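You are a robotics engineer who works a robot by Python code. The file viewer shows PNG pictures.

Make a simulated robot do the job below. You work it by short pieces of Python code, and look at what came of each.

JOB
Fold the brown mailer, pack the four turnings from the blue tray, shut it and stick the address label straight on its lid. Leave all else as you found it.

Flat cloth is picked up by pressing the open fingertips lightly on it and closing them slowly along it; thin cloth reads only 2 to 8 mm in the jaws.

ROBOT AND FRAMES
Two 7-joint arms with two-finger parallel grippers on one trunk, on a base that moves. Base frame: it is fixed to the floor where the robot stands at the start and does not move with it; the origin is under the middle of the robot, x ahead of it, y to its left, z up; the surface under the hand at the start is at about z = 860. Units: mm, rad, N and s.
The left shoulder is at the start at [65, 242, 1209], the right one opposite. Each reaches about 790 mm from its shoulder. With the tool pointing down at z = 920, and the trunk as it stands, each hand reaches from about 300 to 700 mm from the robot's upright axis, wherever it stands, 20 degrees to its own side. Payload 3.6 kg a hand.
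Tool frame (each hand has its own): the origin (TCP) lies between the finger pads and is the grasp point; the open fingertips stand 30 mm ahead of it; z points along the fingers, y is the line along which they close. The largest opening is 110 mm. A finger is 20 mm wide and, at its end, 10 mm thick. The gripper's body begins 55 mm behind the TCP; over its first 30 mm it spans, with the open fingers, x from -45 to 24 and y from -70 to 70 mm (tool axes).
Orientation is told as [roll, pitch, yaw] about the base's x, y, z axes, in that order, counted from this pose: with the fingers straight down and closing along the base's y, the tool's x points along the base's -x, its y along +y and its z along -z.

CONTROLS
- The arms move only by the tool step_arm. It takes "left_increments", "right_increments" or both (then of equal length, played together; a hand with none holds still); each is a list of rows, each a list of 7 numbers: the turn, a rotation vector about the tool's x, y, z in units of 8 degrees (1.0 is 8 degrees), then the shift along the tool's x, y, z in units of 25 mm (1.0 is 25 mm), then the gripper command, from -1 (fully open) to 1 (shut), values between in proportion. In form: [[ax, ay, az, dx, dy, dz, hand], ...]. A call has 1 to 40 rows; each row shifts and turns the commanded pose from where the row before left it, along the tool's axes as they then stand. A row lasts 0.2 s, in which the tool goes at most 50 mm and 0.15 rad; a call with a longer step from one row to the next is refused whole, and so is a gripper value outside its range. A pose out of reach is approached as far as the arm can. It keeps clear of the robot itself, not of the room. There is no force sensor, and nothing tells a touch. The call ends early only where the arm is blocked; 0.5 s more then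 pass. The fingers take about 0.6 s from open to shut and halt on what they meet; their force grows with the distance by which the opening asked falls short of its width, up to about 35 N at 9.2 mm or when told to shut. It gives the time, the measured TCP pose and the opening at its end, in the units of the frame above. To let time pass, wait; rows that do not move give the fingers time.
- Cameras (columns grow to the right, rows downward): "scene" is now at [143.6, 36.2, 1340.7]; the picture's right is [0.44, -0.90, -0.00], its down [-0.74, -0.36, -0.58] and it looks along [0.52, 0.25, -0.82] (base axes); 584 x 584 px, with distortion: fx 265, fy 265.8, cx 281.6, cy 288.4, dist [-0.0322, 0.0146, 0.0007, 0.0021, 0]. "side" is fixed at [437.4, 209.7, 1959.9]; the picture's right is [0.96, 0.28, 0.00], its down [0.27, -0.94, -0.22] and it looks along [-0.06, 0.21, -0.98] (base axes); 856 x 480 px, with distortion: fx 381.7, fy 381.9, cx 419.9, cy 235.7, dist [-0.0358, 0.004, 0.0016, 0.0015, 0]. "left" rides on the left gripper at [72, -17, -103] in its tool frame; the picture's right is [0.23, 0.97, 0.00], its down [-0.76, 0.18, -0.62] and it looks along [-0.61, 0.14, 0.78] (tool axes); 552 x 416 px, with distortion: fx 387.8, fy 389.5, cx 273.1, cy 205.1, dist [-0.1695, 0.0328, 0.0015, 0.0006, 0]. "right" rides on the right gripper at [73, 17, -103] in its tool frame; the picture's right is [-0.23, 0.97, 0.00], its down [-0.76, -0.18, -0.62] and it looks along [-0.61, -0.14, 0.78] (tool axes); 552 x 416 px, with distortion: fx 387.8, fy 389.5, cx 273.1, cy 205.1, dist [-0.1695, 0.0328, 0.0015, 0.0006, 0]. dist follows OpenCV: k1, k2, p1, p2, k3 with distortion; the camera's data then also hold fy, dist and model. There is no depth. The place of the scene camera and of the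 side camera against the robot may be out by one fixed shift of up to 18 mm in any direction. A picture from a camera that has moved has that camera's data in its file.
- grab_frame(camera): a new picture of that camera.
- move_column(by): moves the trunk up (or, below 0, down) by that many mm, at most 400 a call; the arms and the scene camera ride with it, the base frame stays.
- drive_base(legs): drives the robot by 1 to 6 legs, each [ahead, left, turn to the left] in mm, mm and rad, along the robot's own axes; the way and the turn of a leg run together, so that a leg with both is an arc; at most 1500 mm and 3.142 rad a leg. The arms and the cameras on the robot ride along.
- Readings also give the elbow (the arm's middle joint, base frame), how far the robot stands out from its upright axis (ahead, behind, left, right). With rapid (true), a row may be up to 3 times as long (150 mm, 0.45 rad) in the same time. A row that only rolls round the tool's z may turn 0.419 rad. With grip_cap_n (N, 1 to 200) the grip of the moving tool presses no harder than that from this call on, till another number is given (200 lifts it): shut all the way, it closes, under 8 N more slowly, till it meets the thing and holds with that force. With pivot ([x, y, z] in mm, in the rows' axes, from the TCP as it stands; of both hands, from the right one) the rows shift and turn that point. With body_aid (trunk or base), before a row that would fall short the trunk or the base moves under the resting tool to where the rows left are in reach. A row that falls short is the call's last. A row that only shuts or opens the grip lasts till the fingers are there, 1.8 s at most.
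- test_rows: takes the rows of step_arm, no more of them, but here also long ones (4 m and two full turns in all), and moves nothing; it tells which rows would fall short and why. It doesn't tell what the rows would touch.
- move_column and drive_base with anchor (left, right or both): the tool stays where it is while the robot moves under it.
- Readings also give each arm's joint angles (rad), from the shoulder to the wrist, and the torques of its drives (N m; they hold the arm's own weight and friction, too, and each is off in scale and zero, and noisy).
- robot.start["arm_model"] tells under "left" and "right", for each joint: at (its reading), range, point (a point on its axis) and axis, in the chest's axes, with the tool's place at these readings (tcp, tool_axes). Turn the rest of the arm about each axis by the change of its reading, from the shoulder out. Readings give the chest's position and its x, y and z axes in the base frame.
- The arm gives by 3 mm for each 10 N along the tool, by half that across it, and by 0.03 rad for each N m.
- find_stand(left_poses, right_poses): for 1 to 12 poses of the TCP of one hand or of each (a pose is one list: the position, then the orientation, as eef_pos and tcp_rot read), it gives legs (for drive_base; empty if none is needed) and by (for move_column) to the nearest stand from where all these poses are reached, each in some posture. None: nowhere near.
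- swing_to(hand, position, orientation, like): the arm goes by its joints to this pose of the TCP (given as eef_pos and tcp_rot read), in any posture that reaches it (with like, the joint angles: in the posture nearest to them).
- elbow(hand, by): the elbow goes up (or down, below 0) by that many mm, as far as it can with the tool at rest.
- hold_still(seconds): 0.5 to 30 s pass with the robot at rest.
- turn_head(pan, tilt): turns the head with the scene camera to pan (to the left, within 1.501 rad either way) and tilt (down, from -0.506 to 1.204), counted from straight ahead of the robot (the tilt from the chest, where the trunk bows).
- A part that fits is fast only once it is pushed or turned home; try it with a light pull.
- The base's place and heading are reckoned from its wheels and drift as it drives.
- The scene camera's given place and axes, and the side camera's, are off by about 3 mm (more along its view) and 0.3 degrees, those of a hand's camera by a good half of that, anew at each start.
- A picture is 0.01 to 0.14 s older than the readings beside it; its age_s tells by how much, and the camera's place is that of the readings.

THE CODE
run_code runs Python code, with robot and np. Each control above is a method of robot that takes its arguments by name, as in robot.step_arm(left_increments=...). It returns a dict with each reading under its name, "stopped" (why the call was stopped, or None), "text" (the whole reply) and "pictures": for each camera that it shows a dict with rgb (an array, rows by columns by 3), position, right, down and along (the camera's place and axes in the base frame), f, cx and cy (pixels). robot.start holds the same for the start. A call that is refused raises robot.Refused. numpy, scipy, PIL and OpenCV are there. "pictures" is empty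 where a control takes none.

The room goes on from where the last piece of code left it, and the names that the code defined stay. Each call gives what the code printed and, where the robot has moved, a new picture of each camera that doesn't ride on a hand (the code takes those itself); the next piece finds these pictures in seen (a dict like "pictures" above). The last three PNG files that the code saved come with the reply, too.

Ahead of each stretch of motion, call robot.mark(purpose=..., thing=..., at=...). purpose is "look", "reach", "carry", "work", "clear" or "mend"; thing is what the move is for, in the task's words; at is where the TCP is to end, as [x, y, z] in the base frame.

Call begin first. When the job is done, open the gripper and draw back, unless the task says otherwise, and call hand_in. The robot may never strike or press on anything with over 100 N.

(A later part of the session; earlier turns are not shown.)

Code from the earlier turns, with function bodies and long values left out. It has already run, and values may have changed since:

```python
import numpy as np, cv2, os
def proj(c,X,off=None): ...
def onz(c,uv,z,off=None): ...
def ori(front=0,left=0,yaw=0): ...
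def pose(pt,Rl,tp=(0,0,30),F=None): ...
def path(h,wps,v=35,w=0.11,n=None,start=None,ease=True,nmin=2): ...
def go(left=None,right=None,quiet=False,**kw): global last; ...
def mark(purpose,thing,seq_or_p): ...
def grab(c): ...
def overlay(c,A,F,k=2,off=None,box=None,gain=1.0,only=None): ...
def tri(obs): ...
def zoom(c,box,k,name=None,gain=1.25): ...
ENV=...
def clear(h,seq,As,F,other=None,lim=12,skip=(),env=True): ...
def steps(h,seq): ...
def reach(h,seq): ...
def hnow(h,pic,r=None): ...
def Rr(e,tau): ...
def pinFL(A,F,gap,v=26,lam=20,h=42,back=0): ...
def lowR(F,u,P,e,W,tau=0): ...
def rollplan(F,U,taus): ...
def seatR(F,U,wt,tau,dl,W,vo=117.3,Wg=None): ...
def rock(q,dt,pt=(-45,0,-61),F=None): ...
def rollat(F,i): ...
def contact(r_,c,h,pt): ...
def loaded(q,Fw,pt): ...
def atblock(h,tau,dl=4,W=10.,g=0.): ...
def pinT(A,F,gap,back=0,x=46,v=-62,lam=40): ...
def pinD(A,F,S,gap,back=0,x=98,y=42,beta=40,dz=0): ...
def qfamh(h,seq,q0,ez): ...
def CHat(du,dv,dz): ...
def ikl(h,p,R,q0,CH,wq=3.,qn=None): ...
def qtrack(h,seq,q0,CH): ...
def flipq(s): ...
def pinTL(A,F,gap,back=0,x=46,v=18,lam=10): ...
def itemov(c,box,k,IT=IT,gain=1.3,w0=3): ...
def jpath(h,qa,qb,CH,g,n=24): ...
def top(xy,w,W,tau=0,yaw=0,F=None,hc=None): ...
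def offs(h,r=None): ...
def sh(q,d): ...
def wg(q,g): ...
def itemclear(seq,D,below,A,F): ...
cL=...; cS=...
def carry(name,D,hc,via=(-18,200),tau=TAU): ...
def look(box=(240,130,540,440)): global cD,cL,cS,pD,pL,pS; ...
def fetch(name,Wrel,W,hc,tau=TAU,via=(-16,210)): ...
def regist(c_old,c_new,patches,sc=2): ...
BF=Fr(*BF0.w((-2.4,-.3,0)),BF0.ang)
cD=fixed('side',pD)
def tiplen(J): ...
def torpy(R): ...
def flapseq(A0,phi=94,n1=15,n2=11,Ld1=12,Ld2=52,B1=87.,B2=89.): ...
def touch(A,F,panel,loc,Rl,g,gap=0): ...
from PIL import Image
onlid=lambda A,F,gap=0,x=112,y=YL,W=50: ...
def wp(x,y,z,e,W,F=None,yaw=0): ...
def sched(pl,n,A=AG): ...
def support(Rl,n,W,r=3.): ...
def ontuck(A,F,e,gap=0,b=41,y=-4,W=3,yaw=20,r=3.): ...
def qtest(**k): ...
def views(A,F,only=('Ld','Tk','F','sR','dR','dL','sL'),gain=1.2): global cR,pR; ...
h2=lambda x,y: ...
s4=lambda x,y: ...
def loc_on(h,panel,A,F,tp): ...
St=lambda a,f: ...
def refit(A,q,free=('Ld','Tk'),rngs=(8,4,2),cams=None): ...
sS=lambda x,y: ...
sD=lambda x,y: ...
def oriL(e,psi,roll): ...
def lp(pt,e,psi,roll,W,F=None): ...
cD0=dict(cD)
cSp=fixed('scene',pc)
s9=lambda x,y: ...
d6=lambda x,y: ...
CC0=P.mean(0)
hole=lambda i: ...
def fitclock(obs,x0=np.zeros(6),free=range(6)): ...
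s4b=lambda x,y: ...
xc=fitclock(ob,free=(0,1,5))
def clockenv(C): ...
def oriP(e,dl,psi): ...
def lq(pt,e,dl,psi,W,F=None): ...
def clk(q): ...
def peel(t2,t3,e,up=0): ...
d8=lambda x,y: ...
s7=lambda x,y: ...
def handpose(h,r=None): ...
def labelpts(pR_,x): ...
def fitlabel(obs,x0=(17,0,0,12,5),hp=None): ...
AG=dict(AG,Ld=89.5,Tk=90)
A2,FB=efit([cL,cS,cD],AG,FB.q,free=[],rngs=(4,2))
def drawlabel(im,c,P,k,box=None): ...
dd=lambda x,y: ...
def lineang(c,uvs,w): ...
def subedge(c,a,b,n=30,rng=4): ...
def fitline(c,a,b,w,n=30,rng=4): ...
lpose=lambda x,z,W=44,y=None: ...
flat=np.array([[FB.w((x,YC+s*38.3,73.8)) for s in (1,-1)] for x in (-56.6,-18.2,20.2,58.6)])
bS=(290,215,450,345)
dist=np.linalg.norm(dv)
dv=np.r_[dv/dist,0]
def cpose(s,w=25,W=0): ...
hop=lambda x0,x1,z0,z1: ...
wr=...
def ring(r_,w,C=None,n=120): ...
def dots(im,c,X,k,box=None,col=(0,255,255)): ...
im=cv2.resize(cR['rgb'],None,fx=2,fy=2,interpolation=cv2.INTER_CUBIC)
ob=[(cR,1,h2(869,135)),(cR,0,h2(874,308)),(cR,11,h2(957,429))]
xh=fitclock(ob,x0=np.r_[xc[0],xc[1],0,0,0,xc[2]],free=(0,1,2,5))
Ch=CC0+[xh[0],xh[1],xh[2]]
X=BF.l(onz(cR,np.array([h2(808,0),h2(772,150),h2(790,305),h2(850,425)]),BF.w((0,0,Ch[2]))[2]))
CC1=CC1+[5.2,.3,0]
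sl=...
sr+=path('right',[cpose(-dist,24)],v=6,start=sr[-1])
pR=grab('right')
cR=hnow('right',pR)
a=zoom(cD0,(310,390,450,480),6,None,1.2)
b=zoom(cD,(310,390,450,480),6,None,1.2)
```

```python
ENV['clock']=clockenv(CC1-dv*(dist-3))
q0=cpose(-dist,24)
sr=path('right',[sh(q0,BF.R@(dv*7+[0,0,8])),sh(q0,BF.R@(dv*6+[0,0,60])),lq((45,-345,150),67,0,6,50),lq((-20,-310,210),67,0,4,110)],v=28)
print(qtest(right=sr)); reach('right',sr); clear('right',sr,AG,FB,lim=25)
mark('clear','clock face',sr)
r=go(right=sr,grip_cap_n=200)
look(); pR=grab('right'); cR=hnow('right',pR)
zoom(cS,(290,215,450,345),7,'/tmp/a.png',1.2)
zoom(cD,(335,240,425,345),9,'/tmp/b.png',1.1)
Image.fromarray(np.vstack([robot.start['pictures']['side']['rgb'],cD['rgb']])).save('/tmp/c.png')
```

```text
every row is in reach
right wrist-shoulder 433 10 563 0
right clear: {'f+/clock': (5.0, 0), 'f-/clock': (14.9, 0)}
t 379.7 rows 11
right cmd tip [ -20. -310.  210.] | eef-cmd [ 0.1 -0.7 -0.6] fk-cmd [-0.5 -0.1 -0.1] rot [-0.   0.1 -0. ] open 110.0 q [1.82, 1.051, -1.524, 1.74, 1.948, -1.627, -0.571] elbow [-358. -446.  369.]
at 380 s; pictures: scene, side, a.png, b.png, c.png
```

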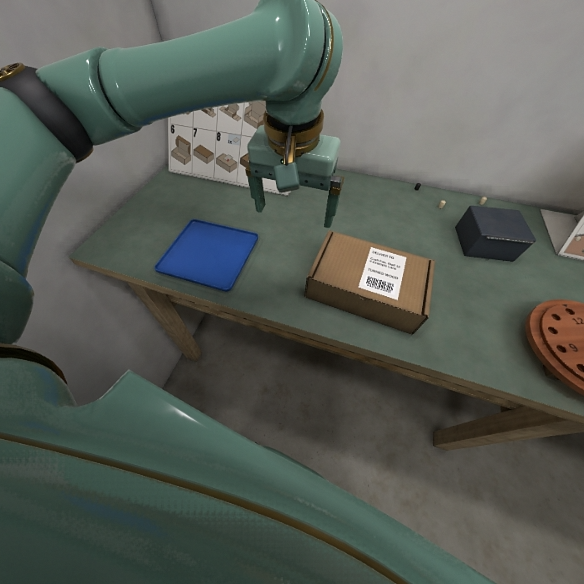

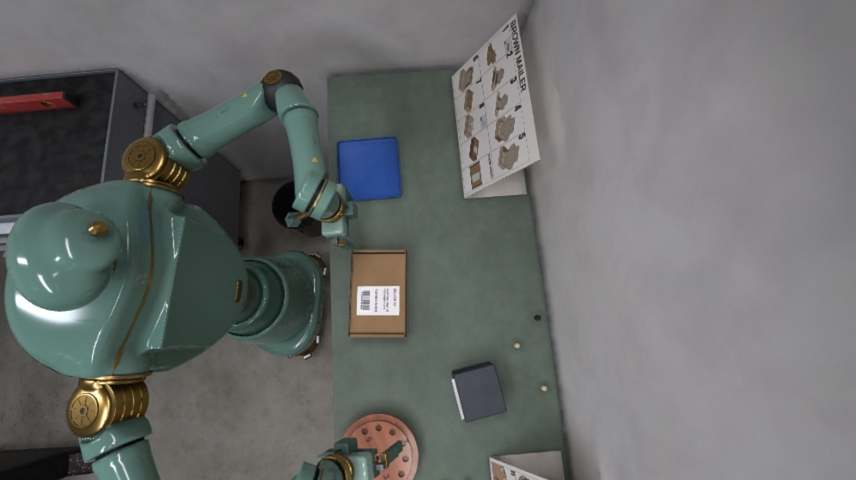

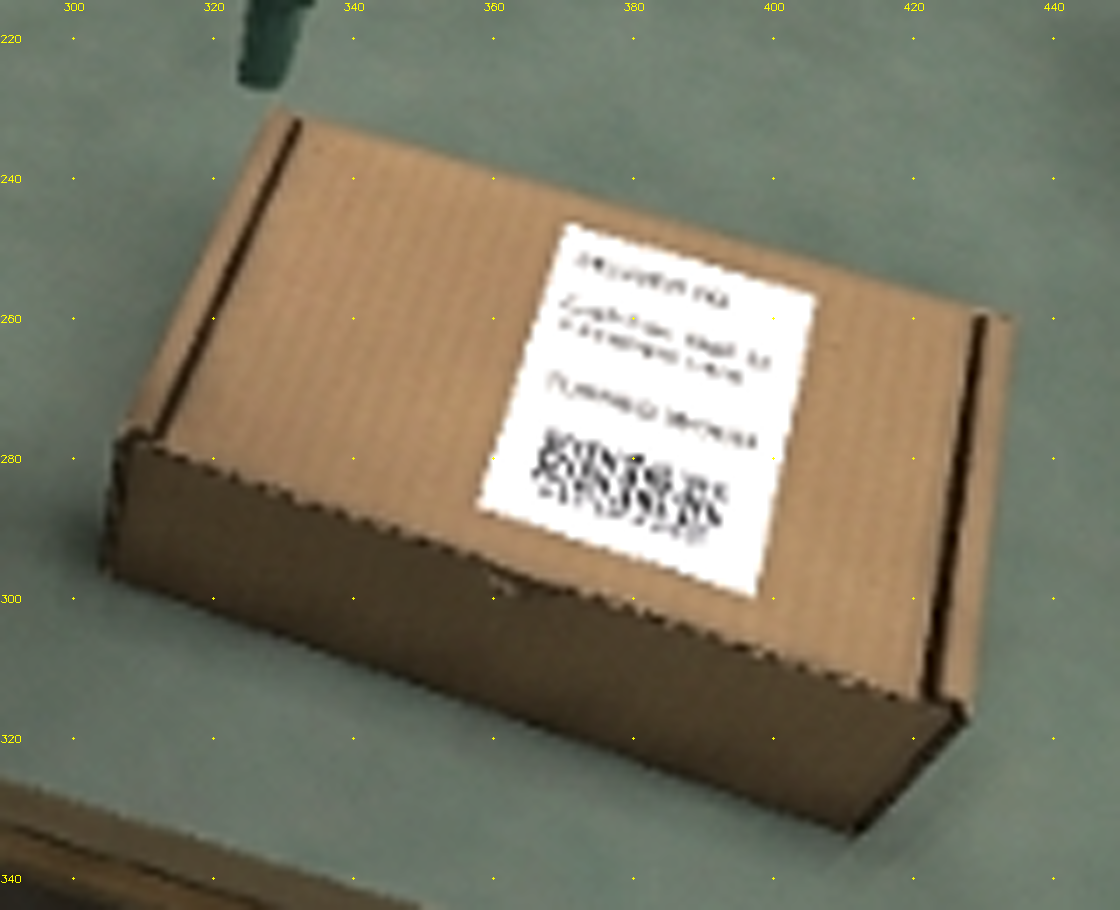

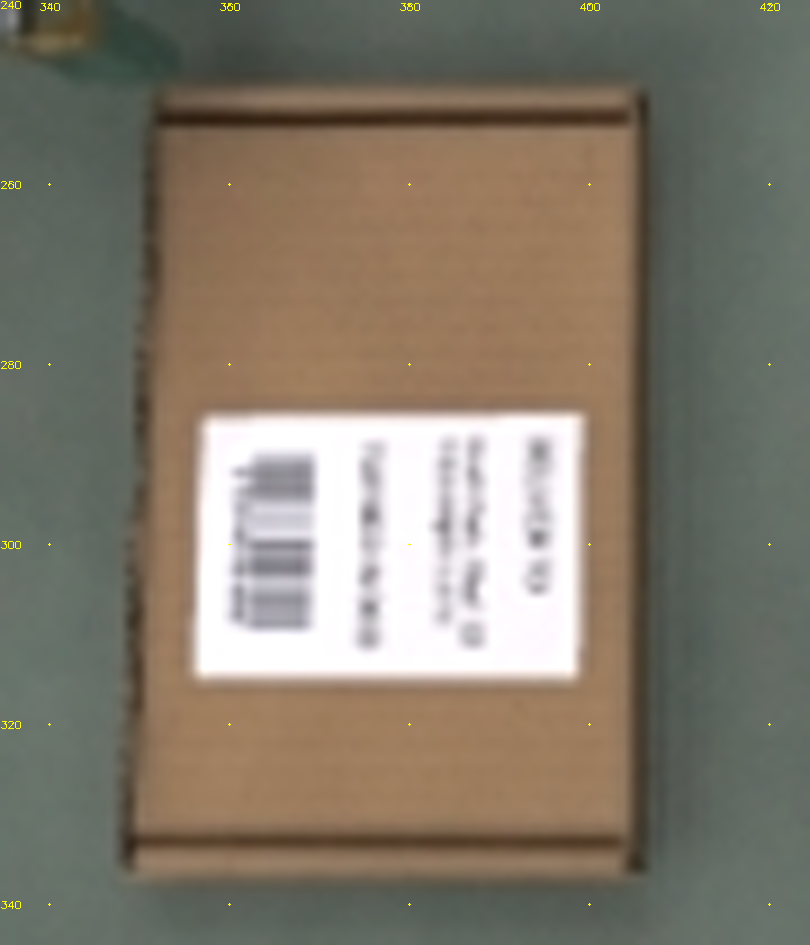

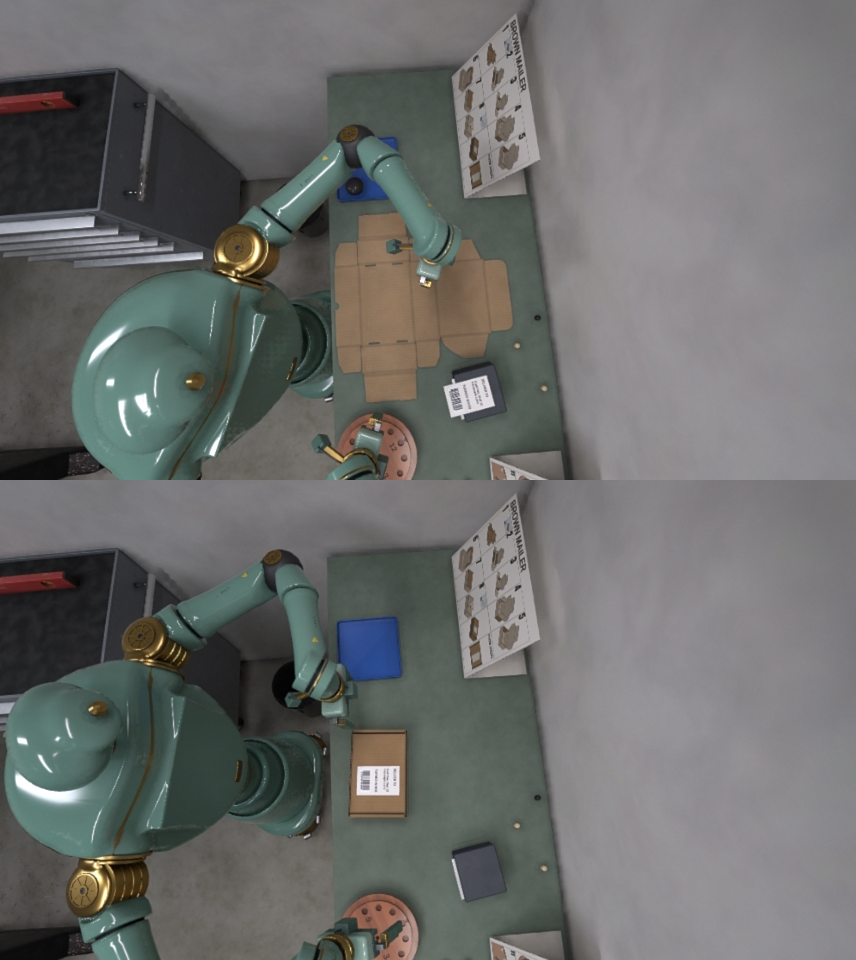

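```python
d9=lambda x,y:np.array([x/9-.5+335,y/9-.5+240]); s7b=lambda x,y:np.array([x/7-.5+290,y/7-.5+215])
print('label left',fitline(cD,d9(220,415),d9(565,414),72,rng=2.5),'right',fitline(cD,d9(215,679),d9(560,678),72,rng=2.5))
print('label far',fitline(cD,d9(583,430),d9(579,665),73,rng=2),'near',fitline(cD,d9(202,430),d9(195,665),71,rng=2))
print('box left',fitline(cD,d9(200,88),d9(600,87),73,rng=1.5),'box right',fitline(cD,d9(170,875),d9(600,875),73,rng=1.5))
for k,a,b in (('FL',s7b(567,222),d9(585,413)),('FR',s7b(818,297),d9(579,679)),('NL',s7b(476,507),d9(201,415)),('NR',s7b(756,598),d9(193,680))):
    print(k,FB.l(tri([(cS,a),(cD,b)])).round(1))
sc=lambda x,y:np.array([(x-560)/7-.5+504,y/7-.5+280])
zoom(cS,(504,280,584,390),7,'/tmp/a.png',1.3)
fitclock([(cD,11,d6(494,252)),(cD,10,d6(412,227)),(cD,9,d6(328,248)),(cD,8,d6(264,311)),(cD,7,d6(238,402))],free=(0,1,5))
```

```text
label left (-0.04, [-1.0, 16.4], 0.12) right (-0.5, [-1.4, -60.3], 0.02)
label far (-0.41, [55.1, -22.9], 0.19) near (-0.2, [-58.2, -22.1], 0.21)
box left (-0.48, [-0.1, 115.4], 0.05) box right (-0.44, [-1.2, -116.7], 0.11)
FL [56.4 16.2 73.7]
FR [ 55.  -60.7  73.6]
NL [-58.5  17.   70.3]
NR [-58.8 -60.2  70.1]
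shift/rot [ 3.3 -0.1 -0.4] res [0.06 0.11 0.   0.14 0.09]
at 380 s; pictures: a.png
```

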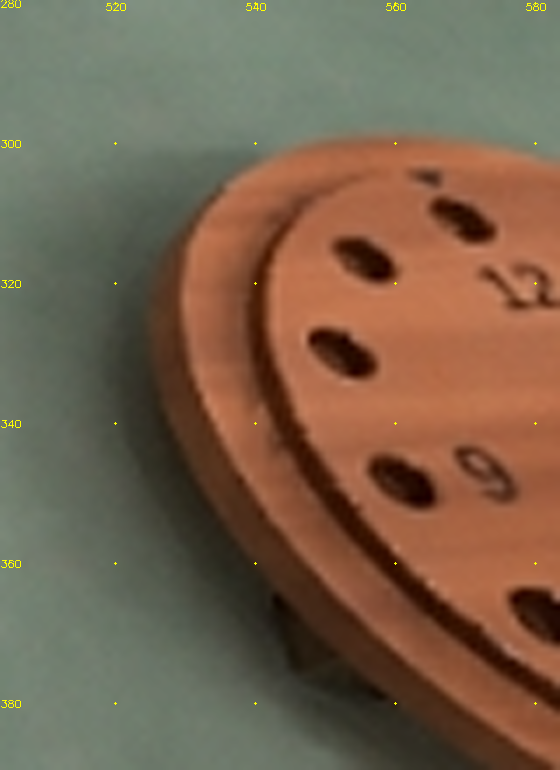

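Request:
hand_in()

```text
Handed in.
```

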